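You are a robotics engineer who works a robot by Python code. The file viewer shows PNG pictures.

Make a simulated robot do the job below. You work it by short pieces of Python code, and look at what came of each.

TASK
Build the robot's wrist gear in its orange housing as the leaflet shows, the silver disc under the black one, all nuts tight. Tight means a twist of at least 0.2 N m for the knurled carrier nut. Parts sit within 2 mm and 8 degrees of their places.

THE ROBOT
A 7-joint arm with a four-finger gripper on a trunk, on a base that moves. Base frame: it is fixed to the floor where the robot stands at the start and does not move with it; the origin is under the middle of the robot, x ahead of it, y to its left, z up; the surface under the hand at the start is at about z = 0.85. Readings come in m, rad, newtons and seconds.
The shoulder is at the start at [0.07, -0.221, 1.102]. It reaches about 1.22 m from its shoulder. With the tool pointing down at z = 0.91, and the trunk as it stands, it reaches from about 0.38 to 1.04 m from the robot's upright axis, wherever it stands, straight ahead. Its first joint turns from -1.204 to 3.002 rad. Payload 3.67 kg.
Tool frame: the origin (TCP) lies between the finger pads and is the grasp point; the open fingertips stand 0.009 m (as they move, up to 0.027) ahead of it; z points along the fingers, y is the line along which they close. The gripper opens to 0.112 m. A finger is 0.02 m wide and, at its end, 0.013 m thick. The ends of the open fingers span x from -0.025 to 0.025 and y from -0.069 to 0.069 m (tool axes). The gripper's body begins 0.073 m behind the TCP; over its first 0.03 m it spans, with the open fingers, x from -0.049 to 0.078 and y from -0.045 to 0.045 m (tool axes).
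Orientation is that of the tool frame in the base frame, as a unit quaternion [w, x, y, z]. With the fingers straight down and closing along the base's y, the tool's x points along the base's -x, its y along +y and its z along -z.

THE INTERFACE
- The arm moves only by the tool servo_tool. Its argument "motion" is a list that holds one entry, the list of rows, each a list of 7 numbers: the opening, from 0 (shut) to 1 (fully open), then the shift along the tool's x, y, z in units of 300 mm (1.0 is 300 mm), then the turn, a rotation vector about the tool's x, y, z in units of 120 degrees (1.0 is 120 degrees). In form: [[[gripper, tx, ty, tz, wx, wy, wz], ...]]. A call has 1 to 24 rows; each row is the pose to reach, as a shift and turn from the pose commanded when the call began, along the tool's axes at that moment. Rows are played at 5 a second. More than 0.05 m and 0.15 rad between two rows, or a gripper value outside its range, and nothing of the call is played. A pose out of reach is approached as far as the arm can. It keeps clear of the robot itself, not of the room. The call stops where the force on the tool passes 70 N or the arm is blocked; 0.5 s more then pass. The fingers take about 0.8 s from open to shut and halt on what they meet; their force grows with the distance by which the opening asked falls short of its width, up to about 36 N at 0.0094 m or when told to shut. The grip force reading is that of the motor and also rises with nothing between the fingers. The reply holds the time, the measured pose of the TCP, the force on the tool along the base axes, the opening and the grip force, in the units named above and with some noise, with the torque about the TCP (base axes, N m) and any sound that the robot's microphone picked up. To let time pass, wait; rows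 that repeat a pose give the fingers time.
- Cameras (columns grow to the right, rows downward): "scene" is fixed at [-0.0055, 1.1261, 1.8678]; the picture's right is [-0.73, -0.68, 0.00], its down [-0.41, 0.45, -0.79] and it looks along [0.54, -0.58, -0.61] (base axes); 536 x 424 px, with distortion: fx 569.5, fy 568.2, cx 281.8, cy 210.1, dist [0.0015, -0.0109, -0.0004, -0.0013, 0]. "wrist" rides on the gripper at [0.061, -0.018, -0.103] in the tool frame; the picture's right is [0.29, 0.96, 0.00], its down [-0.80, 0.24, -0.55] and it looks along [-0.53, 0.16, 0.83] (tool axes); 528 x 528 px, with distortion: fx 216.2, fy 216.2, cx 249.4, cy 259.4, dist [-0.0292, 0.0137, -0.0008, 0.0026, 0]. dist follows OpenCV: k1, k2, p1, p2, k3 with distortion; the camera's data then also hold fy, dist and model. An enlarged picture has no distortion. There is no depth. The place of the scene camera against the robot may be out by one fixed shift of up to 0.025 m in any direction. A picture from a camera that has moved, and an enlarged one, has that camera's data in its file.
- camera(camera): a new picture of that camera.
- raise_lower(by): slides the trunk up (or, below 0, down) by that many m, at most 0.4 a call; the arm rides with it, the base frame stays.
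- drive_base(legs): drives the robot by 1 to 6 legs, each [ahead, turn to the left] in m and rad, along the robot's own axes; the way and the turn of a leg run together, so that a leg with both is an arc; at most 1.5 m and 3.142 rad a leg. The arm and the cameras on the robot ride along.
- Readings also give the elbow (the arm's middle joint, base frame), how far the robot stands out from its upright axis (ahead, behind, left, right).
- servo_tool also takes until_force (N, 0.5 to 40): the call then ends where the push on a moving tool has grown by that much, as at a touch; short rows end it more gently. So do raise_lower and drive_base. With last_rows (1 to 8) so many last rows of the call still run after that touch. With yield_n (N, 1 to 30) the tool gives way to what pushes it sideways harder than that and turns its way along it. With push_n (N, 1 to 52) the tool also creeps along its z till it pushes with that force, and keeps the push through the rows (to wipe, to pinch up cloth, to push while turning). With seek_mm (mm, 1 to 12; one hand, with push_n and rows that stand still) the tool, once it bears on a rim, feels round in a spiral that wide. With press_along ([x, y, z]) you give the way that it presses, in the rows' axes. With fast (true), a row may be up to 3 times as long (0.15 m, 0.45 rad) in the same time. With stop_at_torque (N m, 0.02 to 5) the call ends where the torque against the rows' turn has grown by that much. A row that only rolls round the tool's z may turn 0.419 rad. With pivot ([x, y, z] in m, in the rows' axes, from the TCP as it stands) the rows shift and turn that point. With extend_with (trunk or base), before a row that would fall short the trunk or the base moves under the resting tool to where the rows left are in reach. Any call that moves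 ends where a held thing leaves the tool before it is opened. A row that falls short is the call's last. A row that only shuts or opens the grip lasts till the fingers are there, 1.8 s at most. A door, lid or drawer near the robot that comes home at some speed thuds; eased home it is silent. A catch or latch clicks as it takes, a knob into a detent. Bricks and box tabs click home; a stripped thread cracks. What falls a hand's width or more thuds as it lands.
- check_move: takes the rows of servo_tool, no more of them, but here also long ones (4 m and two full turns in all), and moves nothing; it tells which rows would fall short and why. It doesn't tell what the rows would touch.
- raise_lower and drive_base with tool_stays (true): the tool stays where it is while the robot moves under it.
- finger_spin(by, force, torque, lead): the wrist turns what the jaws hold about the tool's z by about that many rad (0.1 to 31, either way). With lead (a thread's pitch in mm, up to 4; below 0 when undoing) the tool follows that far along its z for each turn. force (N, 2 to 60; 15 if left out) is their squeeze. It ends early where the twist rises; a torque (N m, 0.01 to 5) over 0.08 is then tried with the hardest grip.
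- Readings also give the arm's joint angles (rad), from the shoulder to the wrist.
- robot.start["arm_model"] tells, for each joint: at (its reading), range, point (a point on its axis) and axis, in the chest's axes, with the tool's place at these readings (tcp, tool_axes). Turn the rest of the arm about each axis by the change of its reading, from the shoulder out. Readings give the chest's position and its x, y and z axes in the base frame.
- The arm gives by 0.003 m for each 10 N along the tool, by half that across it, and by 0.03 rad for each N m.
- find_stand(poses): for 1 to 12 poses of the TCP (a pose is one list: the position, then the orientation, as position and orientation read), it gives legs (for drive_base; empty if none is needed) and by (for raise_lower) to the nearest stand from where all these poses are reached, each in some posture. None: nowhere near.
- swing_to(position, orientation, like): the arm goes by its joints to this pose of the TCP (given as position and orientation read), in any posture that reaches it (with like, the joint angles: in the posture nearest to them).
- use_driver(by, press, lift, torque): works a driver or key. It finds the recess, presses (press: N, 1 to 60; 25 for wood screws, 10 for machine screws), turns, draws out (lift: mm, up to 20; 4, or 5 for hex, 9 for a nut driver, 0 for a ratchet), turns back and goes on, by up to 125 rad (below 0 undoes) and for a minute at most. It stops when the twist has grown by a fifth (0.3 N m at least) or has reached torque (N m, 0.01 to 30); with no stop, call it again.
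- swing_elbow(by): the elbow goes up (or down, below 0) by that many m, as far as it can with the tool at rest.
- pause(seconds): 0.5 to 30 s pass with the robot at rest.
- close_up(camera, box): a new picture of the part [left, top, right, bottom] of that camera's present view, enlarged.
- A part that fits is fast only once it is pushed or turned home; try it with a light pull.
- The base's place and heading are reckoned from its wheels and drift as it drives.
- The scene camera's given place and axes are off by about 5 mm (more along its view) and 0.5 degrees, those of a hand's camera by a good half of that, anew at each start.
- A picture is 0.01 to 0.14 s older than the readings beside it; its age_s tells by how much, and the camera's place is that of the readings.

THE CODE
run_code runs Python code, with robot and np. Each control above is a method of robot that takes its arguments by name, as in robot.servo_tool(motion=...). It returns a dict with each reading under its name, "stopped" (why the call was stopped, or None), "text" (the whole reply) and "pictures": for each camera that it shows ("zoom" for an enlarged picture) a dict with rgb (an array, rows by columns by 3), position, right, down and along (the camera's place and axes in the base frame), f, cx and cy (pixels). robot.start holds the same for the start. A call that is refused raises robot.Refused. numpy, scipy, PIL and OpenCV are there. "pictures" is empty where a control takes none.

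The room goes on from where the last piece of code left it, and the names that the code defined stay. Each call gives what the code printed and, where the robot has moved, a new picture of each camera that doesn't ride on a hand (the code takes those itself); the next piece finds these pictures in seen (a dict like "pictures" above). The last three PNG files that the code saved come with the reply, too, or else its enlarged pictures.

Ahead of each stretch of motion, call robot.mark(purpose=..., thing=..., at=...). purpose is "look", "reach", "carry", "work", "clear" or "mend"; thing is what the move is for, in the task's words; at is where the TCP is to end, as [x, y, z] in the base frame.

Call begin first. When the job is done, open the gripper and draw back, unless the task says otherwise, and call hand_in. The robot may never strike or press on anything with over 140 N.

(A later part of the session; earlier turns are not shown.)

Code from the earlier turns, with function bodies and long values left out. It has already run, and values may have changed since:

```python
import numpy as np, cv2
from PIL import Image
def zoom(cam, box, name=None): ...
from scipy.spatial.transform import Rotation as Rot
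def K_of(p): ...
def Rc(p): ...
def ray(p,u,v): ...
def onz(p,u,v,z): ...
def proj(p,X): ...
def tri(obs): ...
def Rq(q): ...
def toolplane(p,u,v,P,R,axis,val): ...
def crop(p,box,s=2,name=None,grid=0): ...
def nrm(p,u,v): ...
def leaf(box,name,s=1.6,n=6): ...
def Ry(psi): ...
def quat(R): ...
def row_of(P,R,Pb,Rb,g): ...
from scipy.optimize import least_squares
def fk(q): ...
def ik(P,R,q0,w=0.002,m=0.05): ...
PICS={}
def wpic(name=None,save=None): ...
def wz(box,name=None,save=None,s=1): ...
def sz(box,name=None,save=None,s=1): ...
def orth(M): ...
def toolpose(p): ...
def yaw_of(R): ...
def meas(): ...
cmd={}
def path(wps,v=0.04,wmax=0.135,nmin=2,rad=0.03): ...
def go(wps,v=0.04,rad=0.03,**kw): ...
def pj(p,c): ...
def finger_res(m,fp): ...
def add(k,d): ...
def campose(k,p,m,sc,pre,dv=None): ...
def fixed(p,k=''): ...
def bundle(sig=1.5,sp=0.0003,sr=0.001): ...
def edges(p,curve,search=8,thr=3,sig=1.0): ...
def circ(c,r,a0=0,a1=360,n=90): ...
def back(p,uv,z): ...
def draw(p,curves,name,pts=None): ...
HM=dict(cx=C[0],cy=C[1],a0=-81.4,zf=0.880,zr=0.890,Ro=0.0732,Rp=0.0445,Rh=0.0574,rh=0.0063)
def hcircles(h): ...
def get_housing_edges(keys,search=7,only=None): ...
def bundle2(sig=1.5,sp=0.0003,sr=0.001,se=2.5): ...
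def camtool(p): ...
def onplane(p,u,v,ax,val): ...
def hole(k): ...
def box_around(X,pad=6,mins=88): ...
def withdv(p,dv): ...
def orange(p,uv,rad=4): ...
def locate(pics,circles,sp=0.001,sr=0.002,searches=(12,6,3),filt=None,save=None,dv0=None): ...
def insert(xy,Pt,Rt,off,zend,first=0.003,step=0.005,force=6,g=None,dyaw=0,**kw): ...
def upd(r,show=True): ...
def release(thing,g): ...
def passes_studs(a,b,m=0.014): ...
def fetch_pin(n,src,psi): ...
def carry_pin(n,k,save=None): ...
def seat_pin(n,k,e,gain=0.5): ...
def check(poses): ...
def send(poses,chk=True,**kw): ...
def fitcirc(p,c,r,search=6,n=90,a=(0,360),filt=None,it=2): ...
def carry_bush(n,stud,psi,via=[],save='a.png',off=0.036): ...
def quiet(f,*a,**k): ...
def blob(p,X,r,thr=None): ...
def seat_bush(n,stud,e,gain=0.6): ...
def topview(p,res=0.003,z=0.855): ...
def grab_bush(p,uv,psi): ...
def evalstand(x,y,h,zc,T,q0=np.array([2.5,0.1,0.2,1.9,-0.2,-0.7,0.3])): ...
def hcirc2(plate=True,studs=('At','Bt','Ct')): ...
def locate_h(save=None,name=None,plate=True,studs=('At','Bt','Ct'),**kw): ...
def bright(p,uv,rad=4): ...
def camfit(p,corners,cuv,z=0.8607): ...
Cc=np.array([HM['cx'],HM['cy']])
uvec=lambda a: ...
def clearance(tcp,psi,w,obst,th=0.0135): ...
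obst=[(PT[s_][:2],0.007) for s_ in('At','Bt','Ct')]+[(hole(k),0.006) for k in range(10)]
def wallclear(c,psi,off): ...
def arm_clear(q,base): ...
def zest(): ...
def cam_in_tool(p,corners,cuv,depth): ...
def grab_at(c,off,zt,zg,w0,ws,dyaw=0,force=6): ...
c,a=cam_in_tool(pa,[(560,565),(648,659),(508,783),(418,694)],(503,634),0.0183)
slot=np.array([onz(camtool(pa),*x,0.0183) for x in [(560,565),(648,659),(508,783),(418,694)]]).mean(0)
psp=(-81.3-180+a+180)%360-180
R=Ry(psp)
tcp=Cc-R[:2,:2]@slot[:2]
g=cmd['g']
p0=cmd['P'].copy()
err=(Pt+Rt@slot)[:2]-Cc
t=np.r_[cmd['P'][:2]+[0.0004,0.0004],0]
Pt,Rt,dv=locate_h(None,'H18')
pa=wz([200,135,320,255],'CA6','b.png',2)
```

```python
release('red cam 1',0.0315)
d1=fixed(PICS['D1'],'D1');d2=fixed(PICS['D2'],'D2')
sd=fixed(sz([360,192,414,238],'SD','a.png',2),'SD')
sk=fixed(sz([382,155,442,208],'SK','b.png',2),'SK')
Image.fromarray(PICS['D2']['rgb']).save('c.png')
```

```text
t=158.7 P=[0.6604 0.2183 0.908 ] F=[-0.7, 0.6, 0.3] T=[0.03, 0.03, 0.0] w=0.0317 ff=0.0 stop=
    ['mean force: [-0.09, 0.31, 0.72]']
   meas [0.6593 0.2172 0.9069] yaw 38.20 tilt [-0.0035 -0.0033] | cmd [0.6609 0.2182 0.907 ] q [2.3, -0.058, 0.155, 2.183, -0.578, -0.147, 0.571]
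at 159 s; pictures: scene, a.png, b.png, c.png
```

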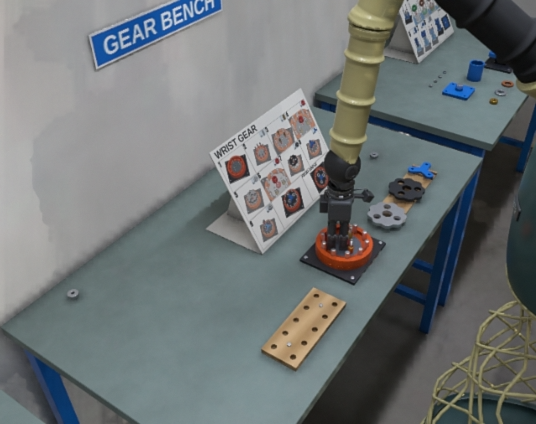

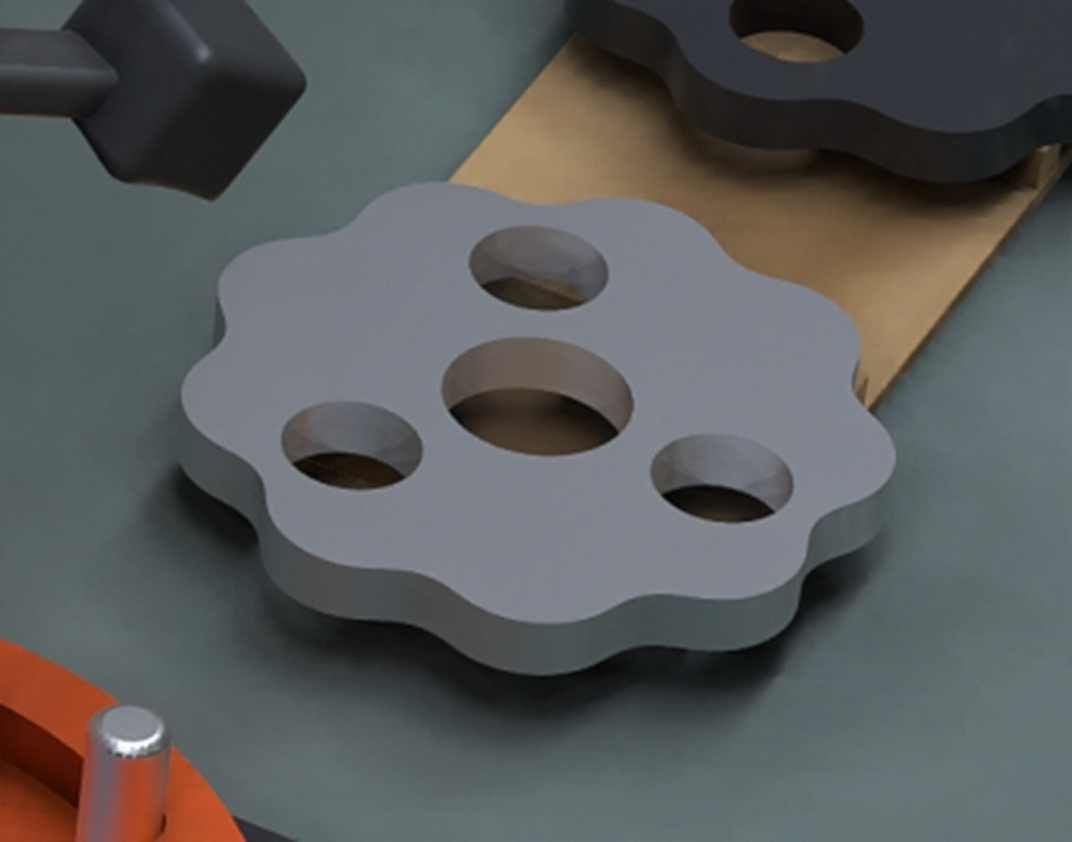

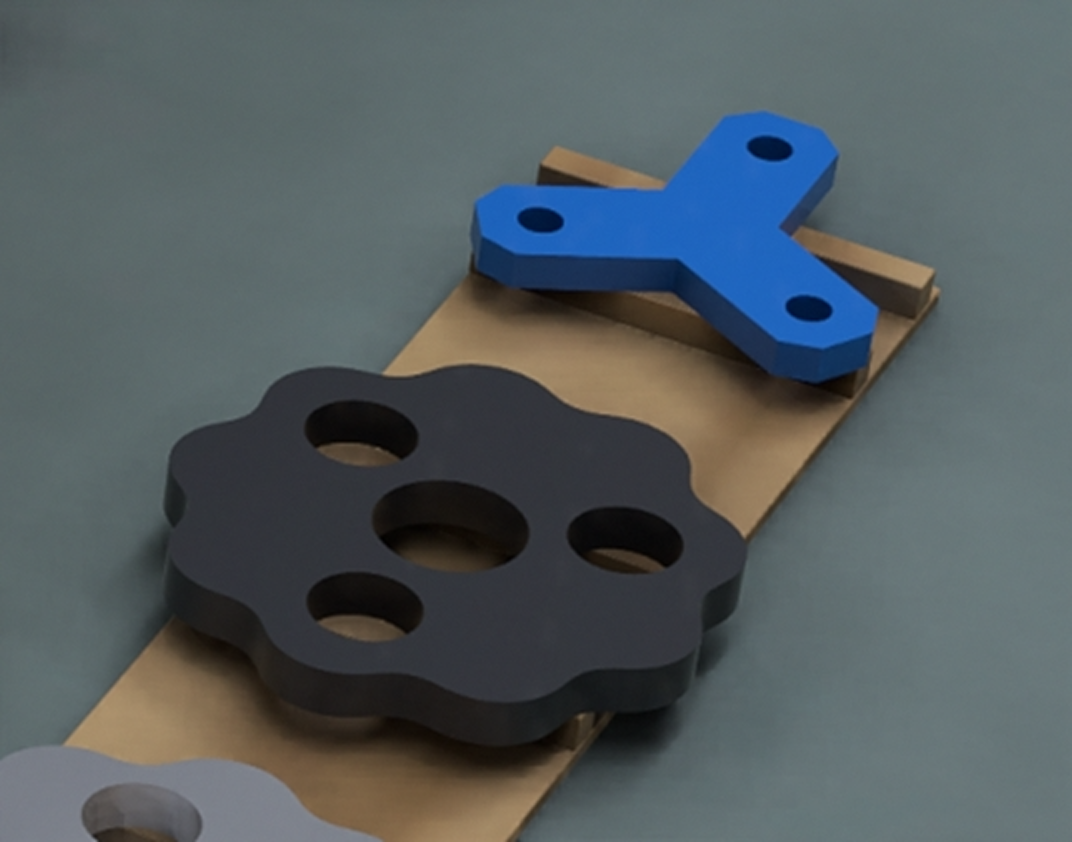

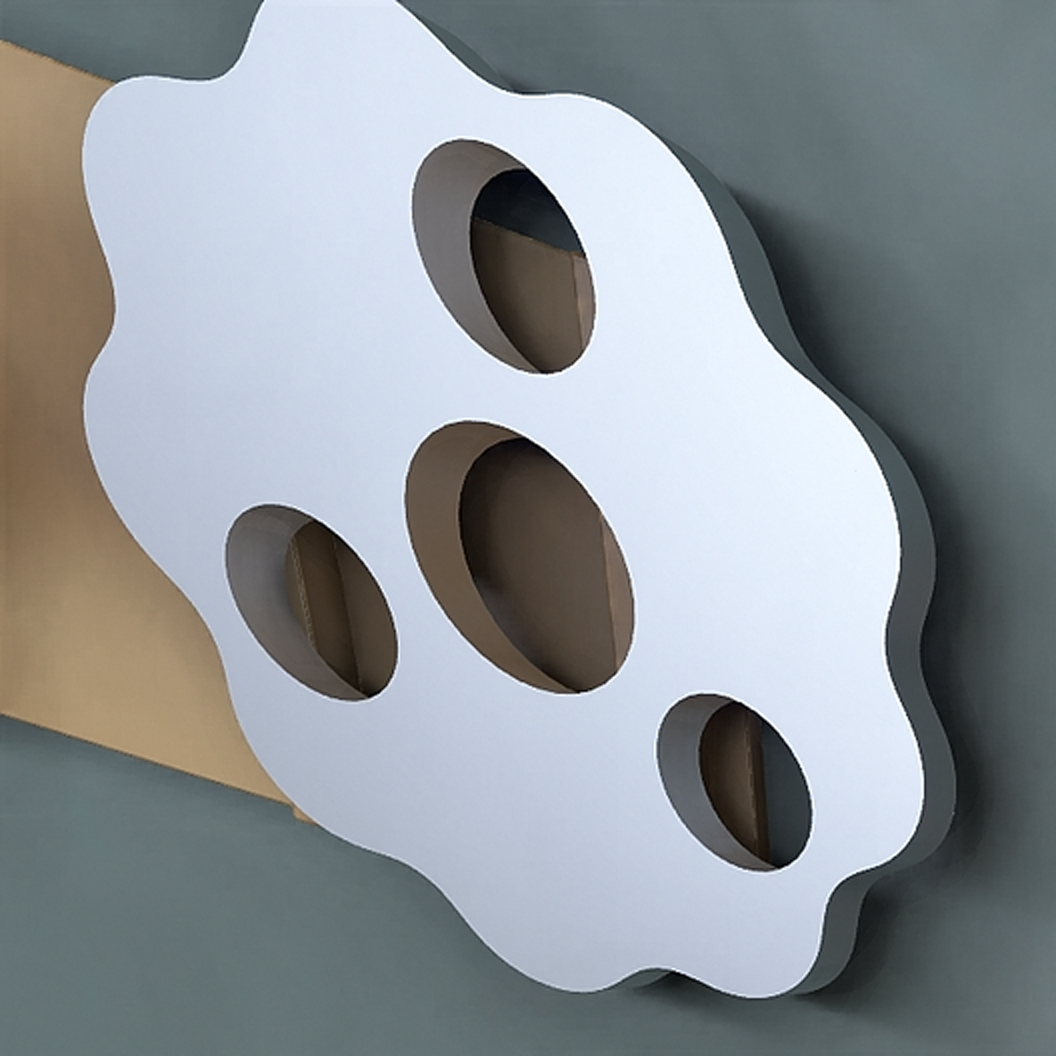

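```python
from scipy.spatial import cKDTree
def cyc(t,rp,R=0.058,e=0.003):
    x=R*np.cos(t)-e*np.cos(10*t);y=R*np.sin(t)-e*np.sin(10*t);dx=-R*np.sin(t)+10*e*np.sin(10*t);dy=R*np.cos(t)-10*e*np.cos(10*t);n=np.hypot(dx,dy)
    return np.c_[x-rp*dy/n,y+rp*dx/n],np.c_[dy/n,-dx/n]
TT=np.linspace(0,2*np.pi,3600,endpoint=False);C6,N6=cyc(TT,0.006);KD=cKDTree(C6)
def rot2(a):a=np.radians(a);return np.array([[np.cos(a),-np.sin(a)],[np.sin(a),np.cos(a)]])
def disc_curves(d,n=240):
    t=np.linspace(0,2*np.pi,n,endpoint=False);c=np.array([d['x'],d['y']]);Rm=rot2(d['a']+d['ph'])
    f=lambda t:np.c_[cyc(t,0.006+d['gap'])[0]@Rm.T+c,np.full(len(t),d['z'])]
    out={'o':np.stack([f(t),f(t+0.002)],1),'c':circ([*c,d['z']],d['rc'],n=60)}
    for k in range(3):out[f'h{k}']=circ([*(c+d['Rs']*uvec(d['a']+120*k)),d['z']],d['rh'],n=48)
    return out
def disc_res(d,n,X):
    Y=X[:,:2]-[d['x'],d['y']]
    if n=='o':
        Y=Y@rot2(d['a']+d['ph']);i=KD.query(Y)[1];return ((Y-C6[i])*N6[i]).sum(1)+d['gap']
    if n=='c':return np.linalg.norm(Y,axis=1)-d['rc']
    return np.linalg.norm(Y-d['Rs']*uvec(d['a']+120*int(n[1])),axis=1)-d['rh']
def fit_disc(pics,d,free=('x','y','a'),searches=(14,7,3,3),save=None,thr=3):
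    d=dict(d);sc={k:(100 if k in('a','ph') else 1)*1e-3 for k in free}
    for s_ in searches:
        E=[(p,n,edges(p,cv_,s_,thr=thr)[0]) for p in pics for n,cv_ in disc_curves(d).items()];E=[e for e in E if len(e[2])]
        def f(x):
            dd=dict(d);dd.update({k:d[k]+x[i]*sc[k] for i,k in enumerate(free)});out=[]
            for p,n,uv in E:
                X=back(p,uv,dd['z']);out.append(disc_res(dd,n,X)*p['f']/((X-p['position'])@p['along']))
            return np.concatenate(out)
        s=least_squares(f,np.zeros(len(free)),loss='cauchy',f_scale=max(0.7,s_/5),diff_step=None,x_scale=1.0,jac='3-point')
        d.update({k:float(d[k]+s.x[i]*sc[k]) for i,k in enumerate(free)})
    print('   disc',{k:round(v,5) for k,v in d.items()},'inl',int((abs(s.fun)<1).sum()),'/',len(s.fun))
    if save:draw(pics[0],[c[:,0] for c in disc_curves(d).values()],save)
    return d
X=tri([(d1,518,565),(d2,520,557),(sd,538,396)])[0];H=tri([(d1,673,345),(d2,504,256),(sd,722,478)])[0];print(X,H)
DS=dict(x=X[0],y=X[1],z=X[2],a=float(np.degrees(np.arctan2(*(H-X)[1::-1]))),ph=0.,gap=0.0003,rc=0.0143,rh=0.0105,Rs=0.032)
DS=fit_disc([sd,d1,d2],DS,('x','y','z','a'));DS=fit_disc([sd,d1,d2],DS,('x','y','z','a','gap','rc','rh','Rs','ph'),(6,3),save='a.png')
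print(fit_disc([d1],DS,('x','y','a','gap','rc','rh','Rs','ph'),(4,3)))
for th in [0.009,0.0095,0.010]:print(th,proj(sd,np.c_[disc_curves(DS)['o'][:,0,:2],np.full(240,DS['z']-th)])[:,1].max())
X=onz(sk,450,526,DS['z']);H=onz(sk,625,540,DS['z'])
DK=dict(DS,x=X[0],y=X[1],a=float(np.degrees(np.arctan2(*(H-X)[1::-1]))),ph=20.)
DK=fit_disc([sk],DK,('x','y','a','ph'),save='b.png',thr=2)
```

```text
[0.6394 0.0177 0.8719] [0.6075 0.0158 0.8719]
   disc {'x': 0.63958, 'y': 0.0181, 'z': 0.87236, 'a': -176.31476, 'ph': 0.0, 'gap': 0.0003, 'rc': 0.0143, 'rh': 0.0105, 'Rs': 0.032} inl 394 / 707
   disc {'x': 0.63967, 'y': 0.01773, 'z': 0.8722, 'a': -176.33895, 'ph': 0.00096, 'gap': 0.00062, 'rc': 0.01451, 'rh': 0.01069, 'Rs': 0.03204} inl 711 / 1030
   disc {'x': 0.63973, 'y': 0.01777, 'z': 0.8722, 'a': -176.32881, 'ph': -0.00932, 'gap': 0.00061, 'rc': 0.01451, 'rh': 0.0107, 'Rs': 0.03205} inl 444 / 444
{'x': 0.639725524373011, 'y': 0.017768193068751256, 'z': 0.8721998125283054, 'a': -176.32880986135052, 'ph': -0.009321225149035169, 'gap': 0.0006128497713279579, 'rc': 0.014514655803203347, 'rh': 0.010701032241661575, 'Rs': 0.03205084758095532}
0.009 669.0421213292418
0.0095 671.5949204831336
0.01 674.1466988753753
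   disc {'x': 0.66499, 'y': -0.12194, 'z': 0.8722, 'a': -146.24125, 'ph': 19.96685, 'gap': 0.00062, 'rc': 0.01451, 'rh': 0.01069, 'Rs': 0.03204} inl 397 / 429
at 159 s; pictures: a.png, b.png
```

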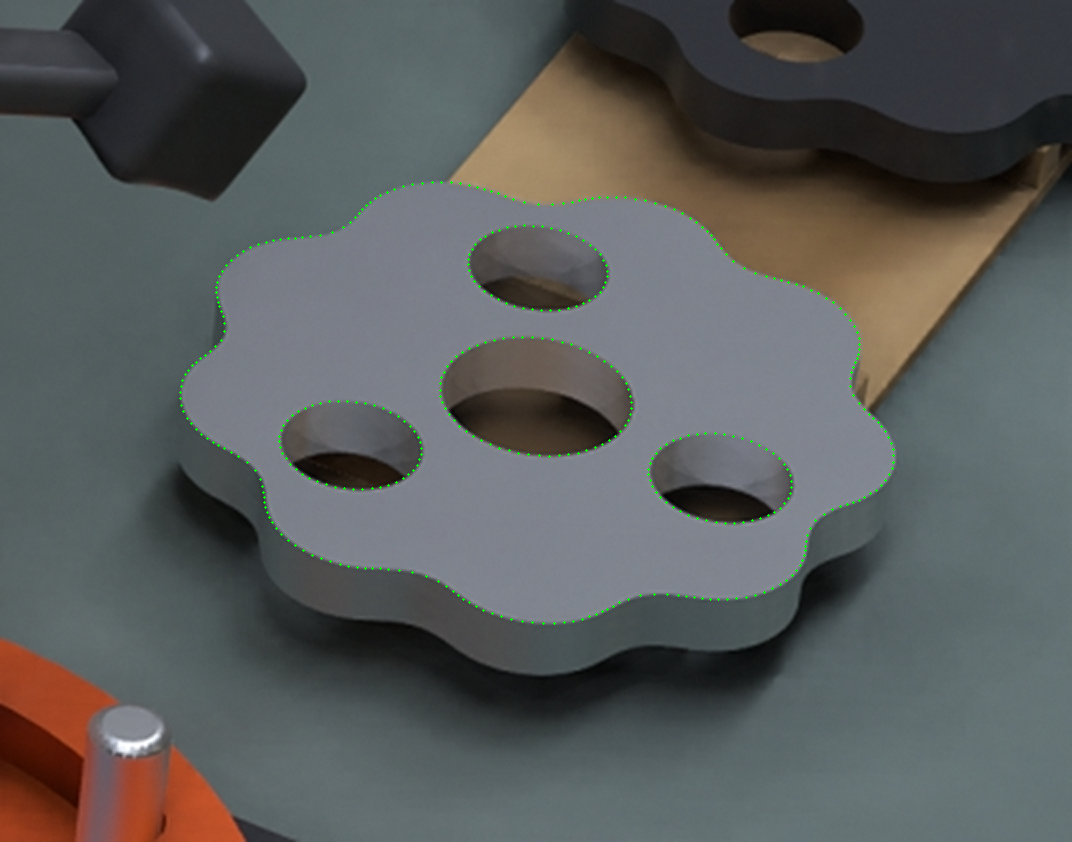

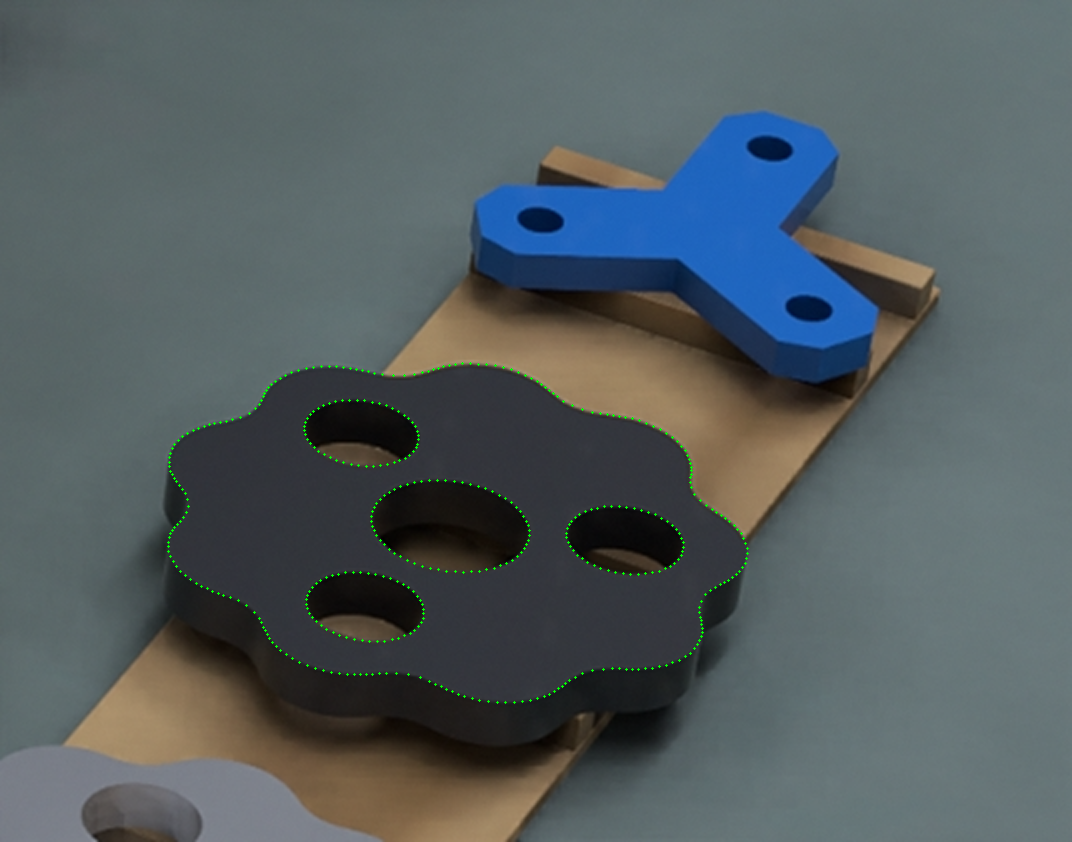

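```python
psg=DS['a']+120+90;print(psg)
tS=np.array([DS['x'],DS['y']])+Ry(psg)[:2,:2]@[0,0.0008];p0=cmd['P'].copy()
wps=[([p0[0],p0[1],0.975],cmd['R'],0.0315),([tS[0],tS[1]+0.06,0.955],Ry(psg),0.105),([tS[0],tS[1],0.93],Ry(psg),0.112),([tS[0],tS[1],0.897],Ry(psg),0.112)]
ps=path(wps,v=0.035,rad=0.022)
for P,R,g in ps:print(P,round(g,3))
print(check(ps))
T={'disc':([*tS,0.877],psg),'discUp':([*tS,0.93],psg),'mid':([0.642,0.08,0.95],20),'black':([0.665,-0.122,0.877],64),'blackUp':([0.665,-0.122,0.93],64)}
evalstand(0.1006,0.0576,29.8,1.2808,T);evalstand(0.1006,0.0576,29.8,1.34,T)
```

```text
33.66105452958993
[0.6609 0.2182 0.9171] 0.032
[0.6609 0.2182 0.9476] 0.032
[0.6587 0.2039 0.9722] 0.039
[0.6537 0.1721 0.9684] 0.056
[0.6488 0.1404 0.9639] 0.072
[0.6439 0.1086 0.9593] 0.089
[0.6399 0.077  0.9532] 0.103
[0.6392 0.0467 0.9418] 0.109
[0.6392 0.0207 0.9237] 0.112
[0.6392 0.0184 0.9038] 0.112
[0.6392 0.0184 0.897 ] 0.112
True
  disc     e=0.0000 q=[ 2.25  0.11 -0.16  2.41 -0.34  0.17  0.08] elbow=[0.67 0.06 1.58] incl=84
  discUp   e=0.0000 q=[ 2.39  0.12 -0.16  2.45 -0.37  0.08  0.1 ] elbow=[0.63 0.03 1.63] incl=88
  mid      e=0.0000 q=[ 2.43  0.05 -0.05  2.41 -0.2  -0.02  0.3 ] elbow=[0.6  0.06 1.65] incl=85
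  black    e=0.0000 q=[ 2.28  0.32 -0.43  2.39 -0.74  0.2  -0.38] elbow=[ 0.7  -0.06  1.57] incl=81
  blackUp  e=0.0000 q=[ 2.44  0.34 -0.46  2.44 -0.8   0.08 -0.35] elbow=[ 0.66 -0.09  1.63] incl=86
  disc     e=0.0000 q=[ 2.1   0.1  -0.15  2.35 -0.31  0.26  0.07] elbow=[0.7  0.08 1.57] incl=79
  discUp   e=0.0000 q=[ 2.23  0.11 -0.16  2.4  -0.34  0.18  0.08] elbow=[0.67 0.06 1.63] incl=83
  mid      e=0.0000 q=[ 2.28  0.04 -0.05  2.37 -0.18  0.09  0.29] elbow=[0.64 0.09 1.65] incl=89
  black    e=0.0000 q=[ 2.12  0.31 -0.39  2.33 -0.68  0.3  -0.4 ] elbow=[ 0.74 -0.03  1.57] incl=76
  blackUp  e=0.0000 q=[ 2.26  0.32 -0.43  2.39 -0.73  0.21 -0.38] elbow=[ 0.7  -0.05  1.63] incl=81
at 159 s; pictures: scene
```

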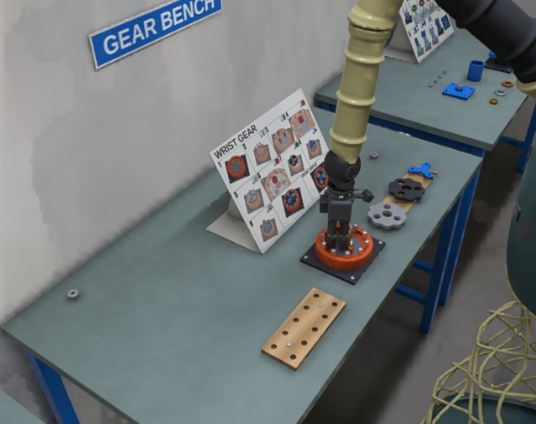

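```python
robot.mark(purpose='reach',thing='silver disc',at=[float(tS[0]),float(tS[1]),0.877])
r=send(ps);print(r['chest position'])
pd=wz(box_around(circ([DS['x'],DS['y'],DS['z']],0.06)[:,0]),'DS1',None,2)
q=withdv(pd,np.zeros(6));d=fit_disc([q],DS,('x','y','z','a'),save='a.png')
P_,R_=toolpose(pd);print('disc in tool',R_.T@(np.array([d['x'],d['y'],d['z']])-P_),'rel angle',d['a']+210-yaw_of(R_))
sz([360,165,420,240],None,'b.png',2)
```

```text
t=161.3 P=[0.6387 0.0181 0.9001] F=[0.9, -1.1, -0.8] T=[0.01, -0.01, 0.0] w=0.1119 ff=0.1 stop=
   meas [0.6381 0.018  0.8979] yaw 33.47 tilt [-0.0017  0.0024] | cmd [0.6392 0.0184 0.897 ] q [2.292, 0.047, -0.185, 2.428, -0.695, 0.169, 0.463]
[0.1002, 0.0559, 1.2828]
   disc {'x': 0.63891, 'y': 0.01752, 'z': 0.87171, 'a': -176.45077, 'ph': 0.00096, 'gap': 0.00062, 'rc': 0.01451, 'rh': 0.01069, 'Rs': 0.03204} inl 437 / 440
disc in tool [-0.0004 -0.001   0.0262] rel angle 0.08380042829512746
at 161 s; pictures: scene, a.png, b.png
```

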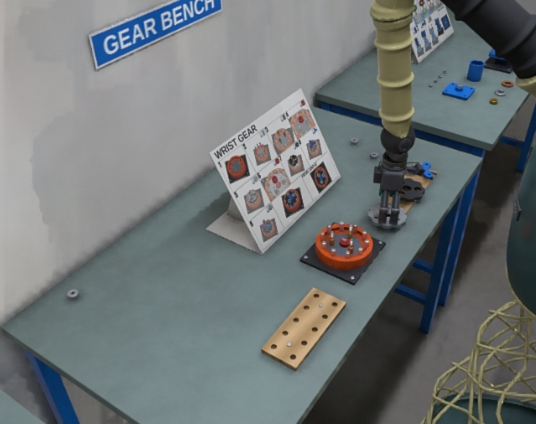

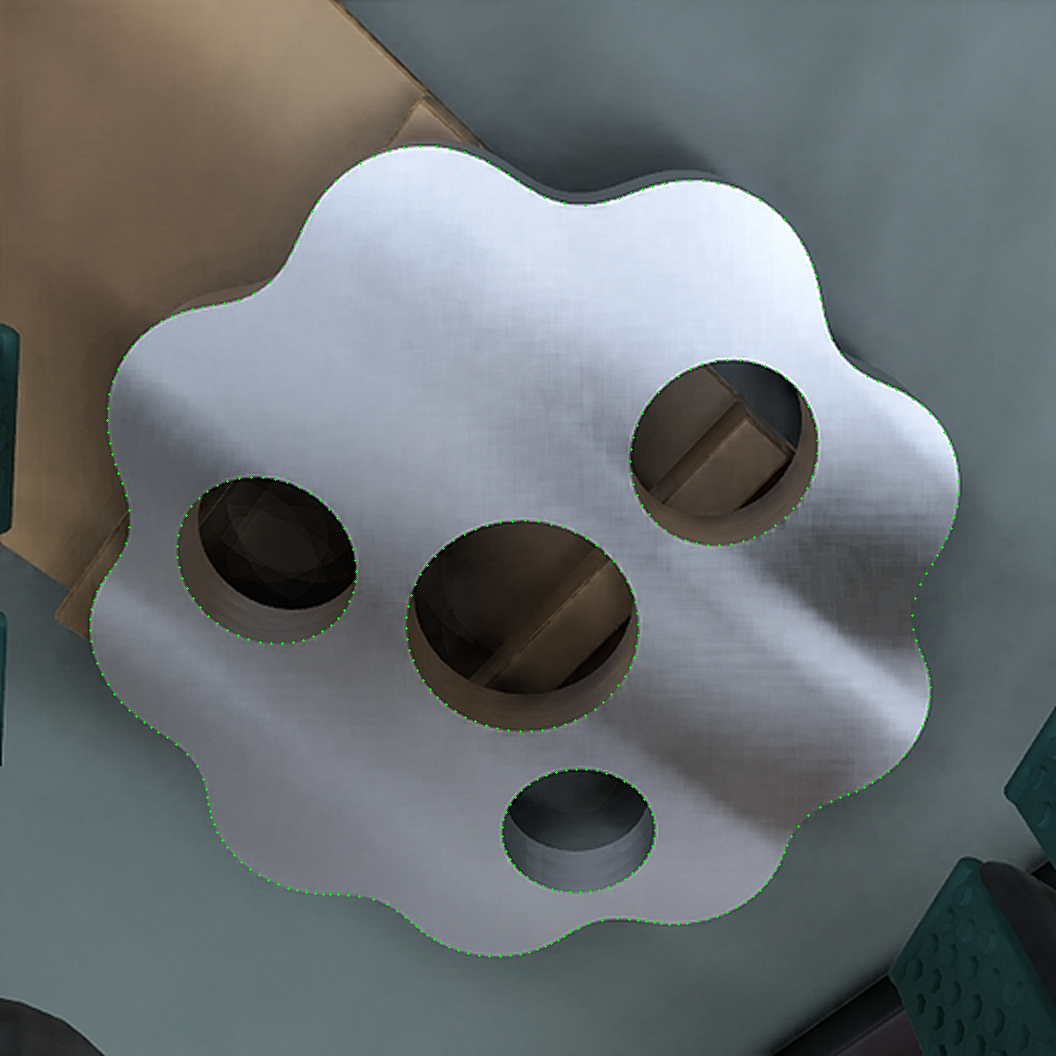

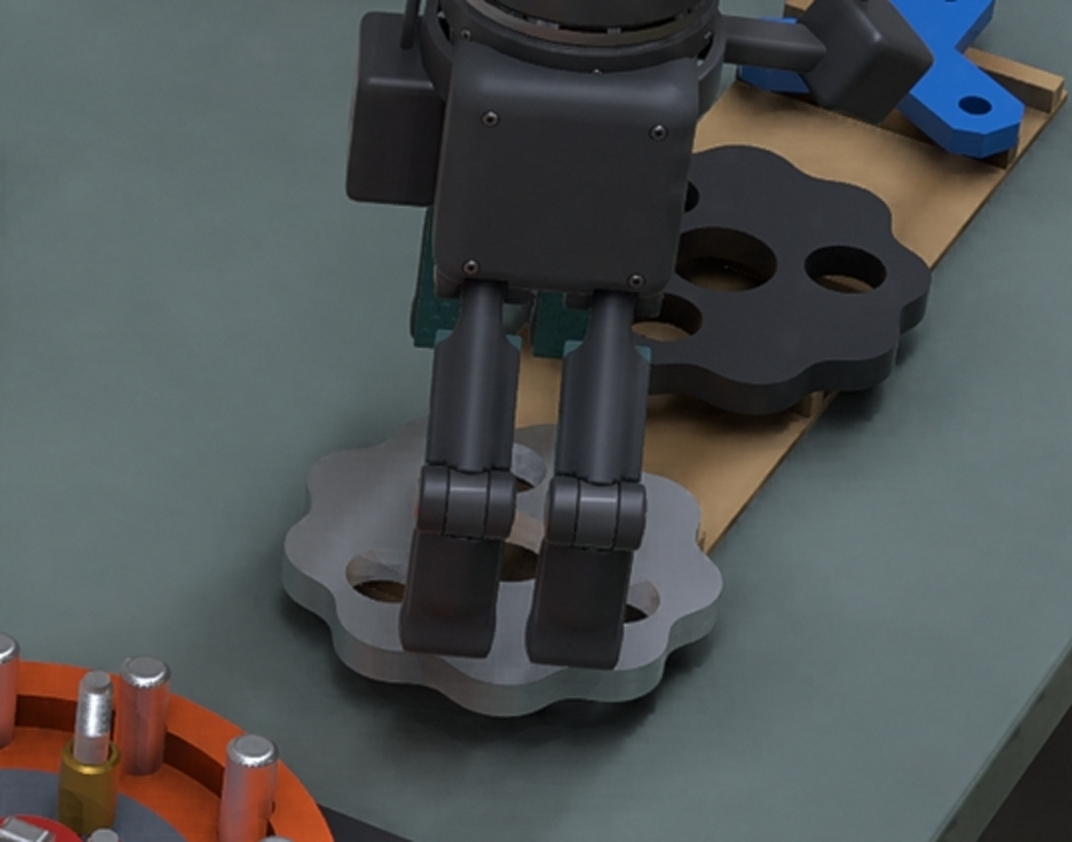

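```python
for k,s_,pts in (('FR',1,[(455,72),(303,316),(215,447),(96,645)]),('FL',-1,[(813,130),(800,500),(790,685),(779,960)])):
    print([onplane(camtool(PICS[k]),*a,1,s_*0.0558) for a in pts])
robot.mark(purpose='reach',thing='silver disc',at=[float(tS[0]),float(tS[1]),0.877])
dd=cmd['R']@np.array([-0.0003,-0.0002,0.0215]);t=cmd['P']+dd;R=cmd['R']
r=send([(t+[0,0,dz],R,0.112) for dz in [0.016,0.009,0.003,0]],until_force=6)
def disc_in_tool(d0,name=None,save=None,free=('x','y','z','a'),**kw):
    pd=wz([90,50,410,370],name,None,2);return fit_disc([camtool(pd)],d0,free,save=save,**kw)
# in the tool frame (z down) angles run the other way: a_tool = 180 + psi - a_world
DT=disc_in_tool(dict(DS,x=0.,y=-0.0008,z=0.0047,a=-90.,ph=0.),save='a.png')
```

```text
[array([0.0238, 0.0558, 0.0067]), array([0.0054, 0.0558, 0.0067]), array([-0.0061,  0.0558,  0.0073]), array([-0.0246,  0.0558,  0.0068])]
[array([ 0.0245, -0.0558,  0.0067]), array([ 0.0052, -0.0558,  0.007 ]), array([-0.0057, -0.0558,  0.0067]), array([-0.0245, -0.0558,  0.0068])]
t=162.7 P=[0.6387 0.0172 0.8766] F=[-0.1, 0.0, -0.2] T=[-0.03, 0.04, 0.05] w=0.1119 ff=0.0 stop=
   meas [0.6391 0.0174 0.875 ] yaw 33.45 tilt [-0.0011 -0.0001] | cmd [0.6396 0.0184 0.8755] q [2.232, 0.028, -0.192, 2.409, -0.677, 0.215, 0.457]
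   disc {'x': -0.00083, 'y': -0.00031, 'z': 0.00419, 'a': -90.13096, 'ph': 0.0, 'gap': 0.00062, 'rc': 0.01451, 'rh': 0.01069, 'Rs': 0.03204} inl 425 / 437
at 163 s; pictures: scene, a.png
```

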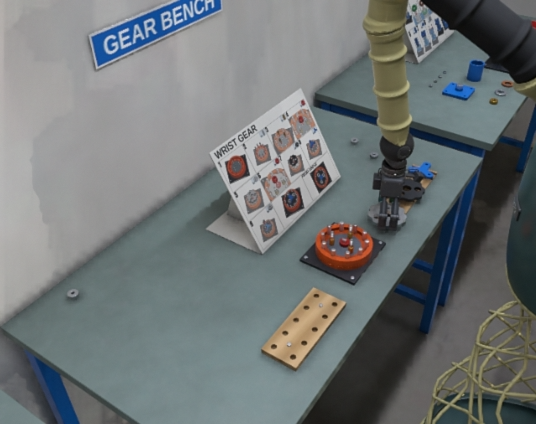

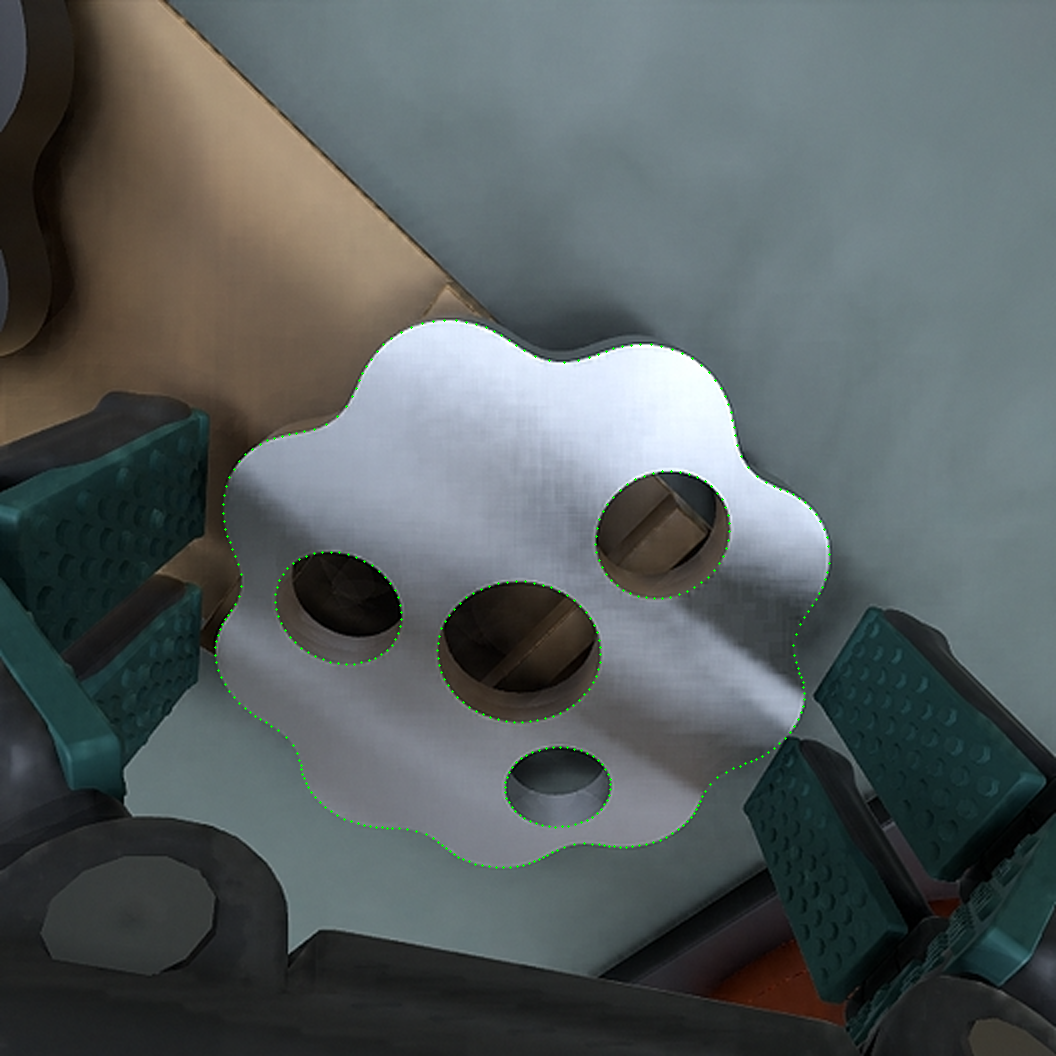

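```python
r=send([(t,R,g_) for g_ in [0.107,0.103,0.099]])
DT=disc_in_tool(DT,save='a.png')
sz([362,185,412,235],None,'b.png',2)
```

```text
t=163.7 P=[0.6387 0.0175 0.8764] F=[-1.2, 0.4, 0.4] T=[0.05, -0.06, 0.01] w=0.1051 ff=21.4 stop=
    ['mean force: [-0.28, 0.3, 0.14]']
   meas [0.6393 0.0174 0.8755] yaw 33.48 tilt [-0.003   0.0034] | cmd [0.6396 0.0184 0.8755] q [2.232, 0.031, -0.192, 2.409, -0.679, 0.215, 0.456]
   disc {'x': -0.00069, 'y': -0.00074, 'z': 0.00401, 'a': -90.17872, 'ph': 0.0, 'gap': 0.00062, 'rc': 0.01451, 'rh': 0.01069, 'Rs': 0.03204} inl 387 / 434
at 164 s; pictures: scene, a.png, b.png
```

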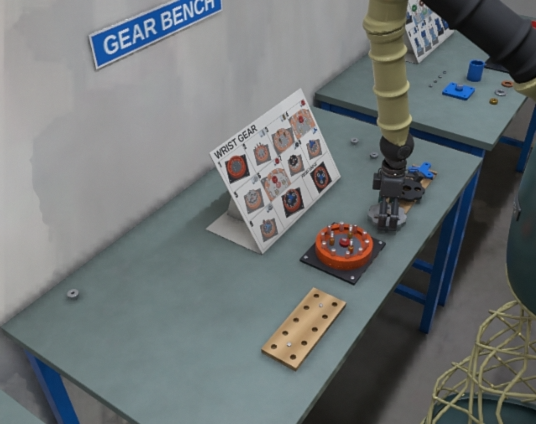

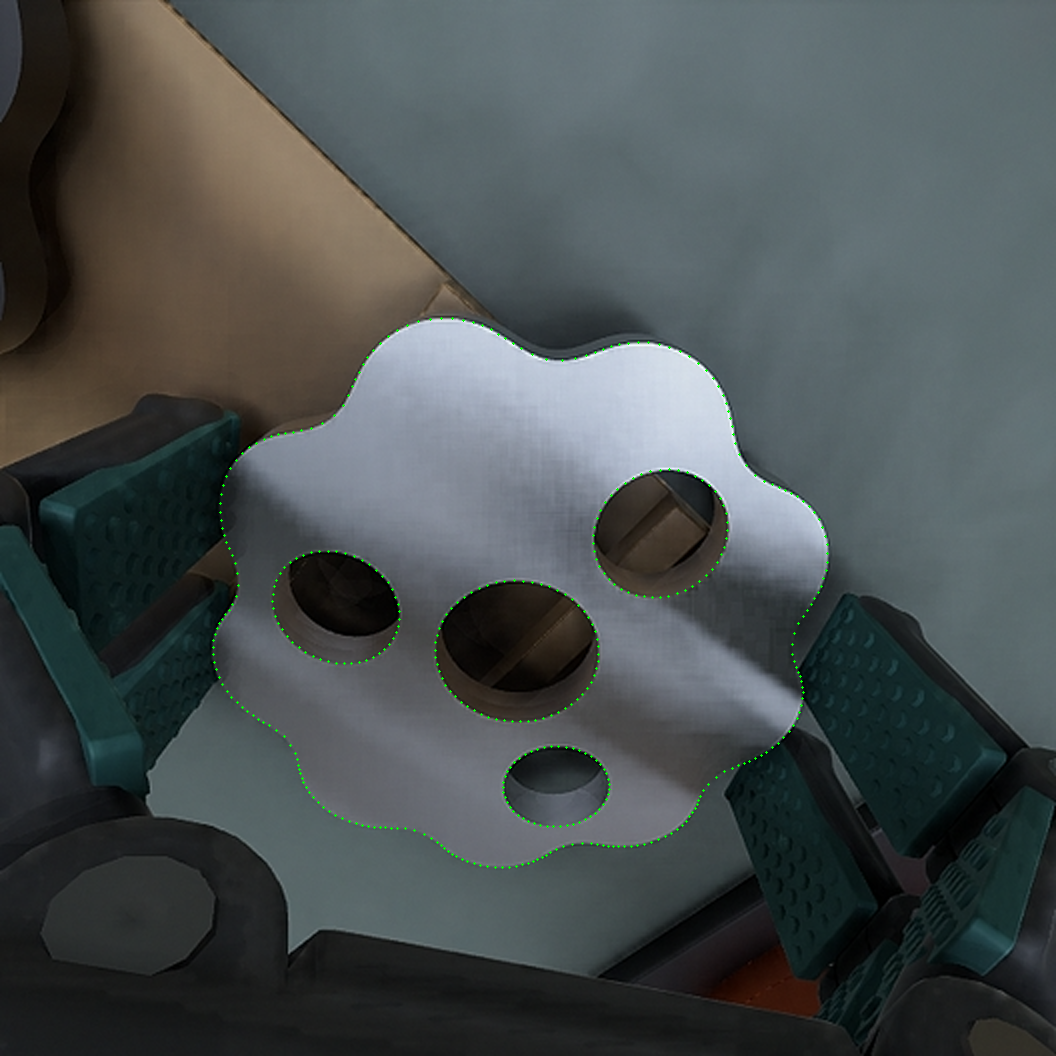

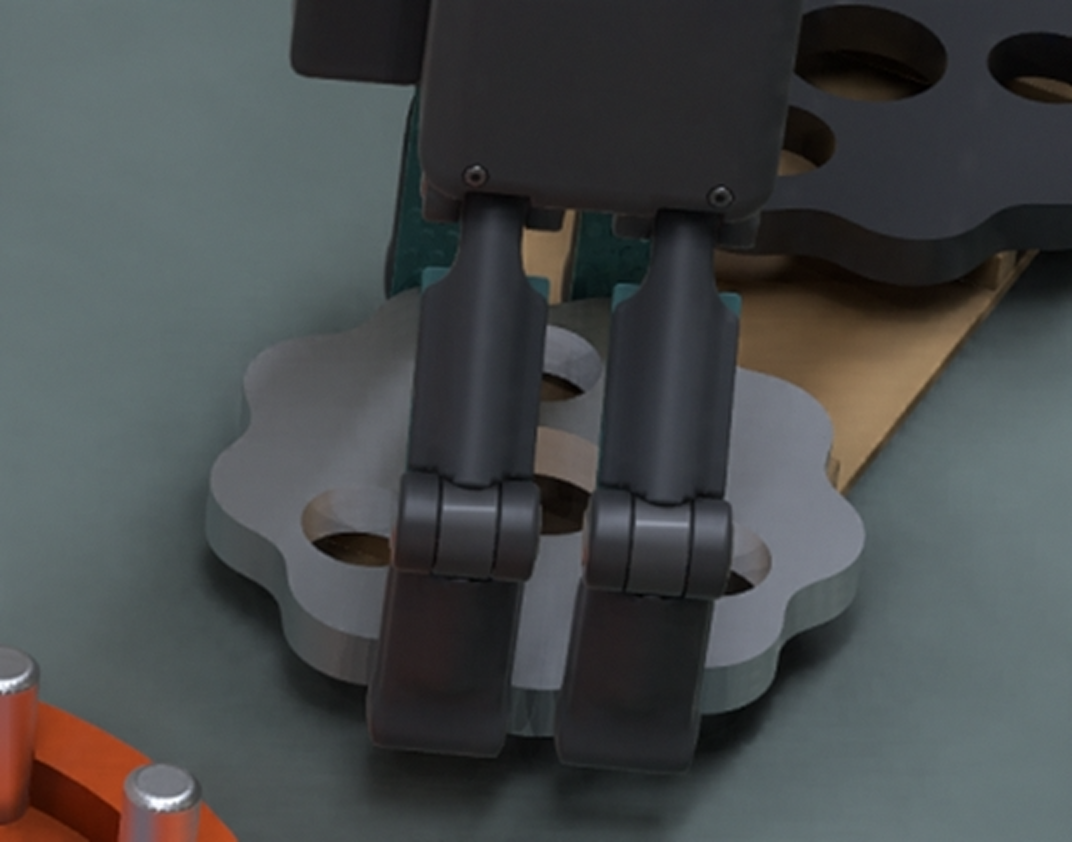

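```python
A0=HM['a0'];tgtS=Cc+0.003*uvec(A0)
psp=A0-180+DT['a']+360;R=Ry(psp);tcp=tgtS-R[:2,:2]@[DT['x'],DT['y']];g=cmd['g'];p0=cmd['P'].copy();print(psp,tcp)
robot.mark(purpose='carry',thing='silver disc',at=[float(tcp[0]),float(tcp[1]),0.926])
r=go([([p0[0],p0[1],0.955],cmd['R'],g),([tcp[0],tcp[1],0.962],R,g),([tcp[0],tcp[1],0.926],R,g)],v=0.025,rad=0.025)
def disc_err(tgt,DT,save=None):
    Pt,Rt,dv=locate_h(None,'H19',plate=False,searches=(10,5,3))
    DT=disc_in_tool(DT,save=save)
    c=Pt+Rt@[DT['x'],DT['y'],DT['z']];a=(180+yaw_of(Rt)-DT['a']-A0+60)%120-60
    print('   disc centre err mm',(c[:2]-tgt)*1e3,'top z',round(c[2],4),'angle err',round(a,2),'true-cmd',(Pt-cmd['P'])*1e3)
    return DT,c[:2]-tgt,a,Pt,Rt,dv
DT,err,aerr,Pt,Rt,dv=disc_err(tgtS,DT,'a.png')
sz([311,205,379,276],None,'b.png',2)
```

```text
8.501785030916494 [0.6443 0.2071]
t=166.8 P=[0.6436 0.2068 0.926 ] F=[0.1, 0.3, -4.8] T=[0.02, -0.01, -0.02] w=0.1051 ff=20.9 stop=
   meas [0.6432 0.2071 0.9244] yaw 8.49 tilt [-0.0033  0.0006] | cmd [0.6443 0.2071 0.926 ] q [2.351, -0.091, 0.14, 2.239, -0.288, -0.117, 0.819]
   locate: inliers 156 / 161 dv [ 1.06  0.57  1.52 -0.42  0.32 -1.  ] P [0.6442 0.2076 0.9259] yaw 8.43 tilt [-0.0036  0.0002]
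   disc {'x': -0.00071, 'y': -0.00074, 'z': 0.00401, 'a': -90.16653, 'ph': 0.0, 'gap': 0.00062, 'rc': 0.01451, 'rh': 0.01069, 'Rs': 0.03204} inl 379 / 432
   disc centre err mm [-0.0218  0.5487] top z 0.9219 angle err -0.08 true-cmd [-0.0295  0.536  -0.0537]
at 167 s; pictures: scene, a.png, b.png
```

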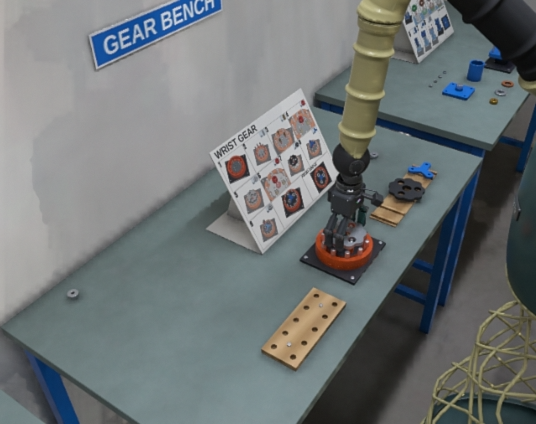

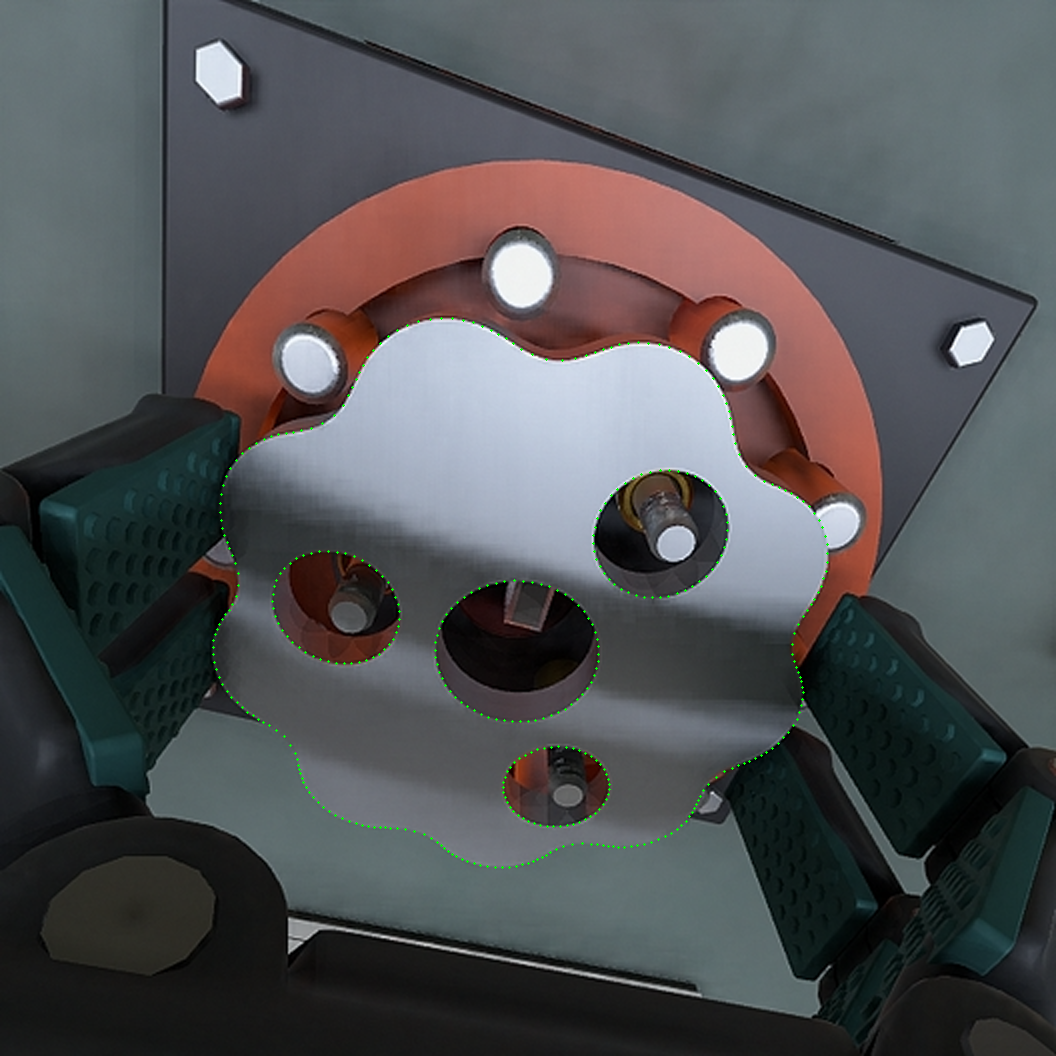

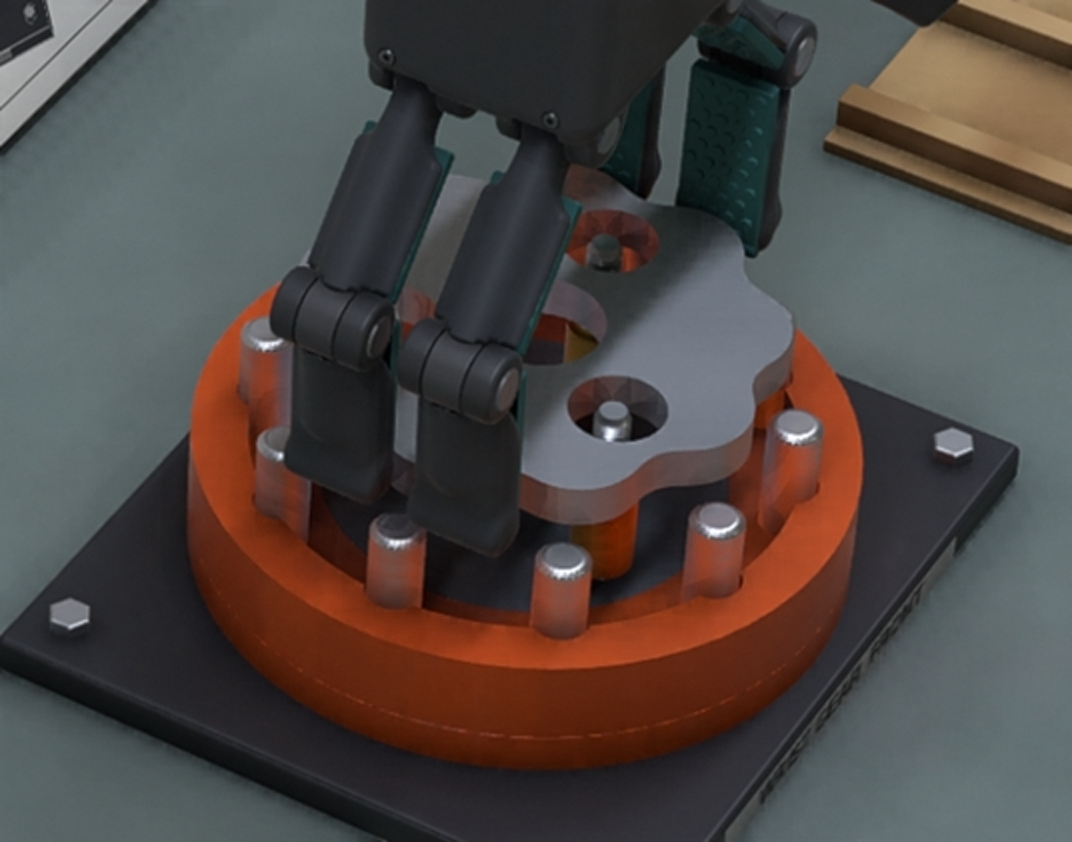

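```python
t=np.r_[cmd['P'][:2]-0.85*err,0];R=Rot.from_euler('z',-aerr,degrees=True).as_matrix()@cmd['R']
robot.mark(purpose='work',thing='silver disc',at=[float(t[0]),float(t[1]),0.917])
r=send([(t+[0,0,z],R,cmd['g']) for z in [0.9245,0.9225,0.9205,0.9185,0.917,0.9155,0.914]],until_force=5)
DT,err,aerr,Pt,Rt,dv=disc_err(tgtS,DT,'a.png')
sz([311,205,379,276],None,'b.png',2)
```

```text
t=168.2 P=[0.6434 0.2073 0.921 ] F=[-0.4, 0.5, -5.2] T=[-0.02, 0.02, 0.01] w=0.1051 ff=21.1 stop=stopped in row 5: the force on the tool changed by as much as was asked; the commanded pos
   meas [0.6433 0.2059 0.9203] yaw 8.49 tilt [-0.0046  0.0003] | cmd [0.6443 0.2066 0.9207] q [2.342, -0.094, 0.136, 2.239, -0.288, -0.106, 0.817]
   locate: inliers 151 / 155 dv [ 0.27  0.74  0.54 -0.73 -0.64 -0.24] P [0.6436 0.2067 0.9209] yaw 8.48 tilt [-0.004  -0.0004]
   disc {'x': -0.00072, 'y': -0.00072, 'z': 0.00401, 'a': -90.15643, 'ph': 0.0, 'gap': 0.00062, 'rc': 0.01451, 'rh': 0.01069, 'Rs': 0.03204} inl 372 / 432
   disc centre err mm [-0.6447 -0.4052] top z 0.9169 angle err -0.05 true-cmd [-0.6712  0.0377  0.2156]
at 168 s; pictures: scene, a.png, b.png
```

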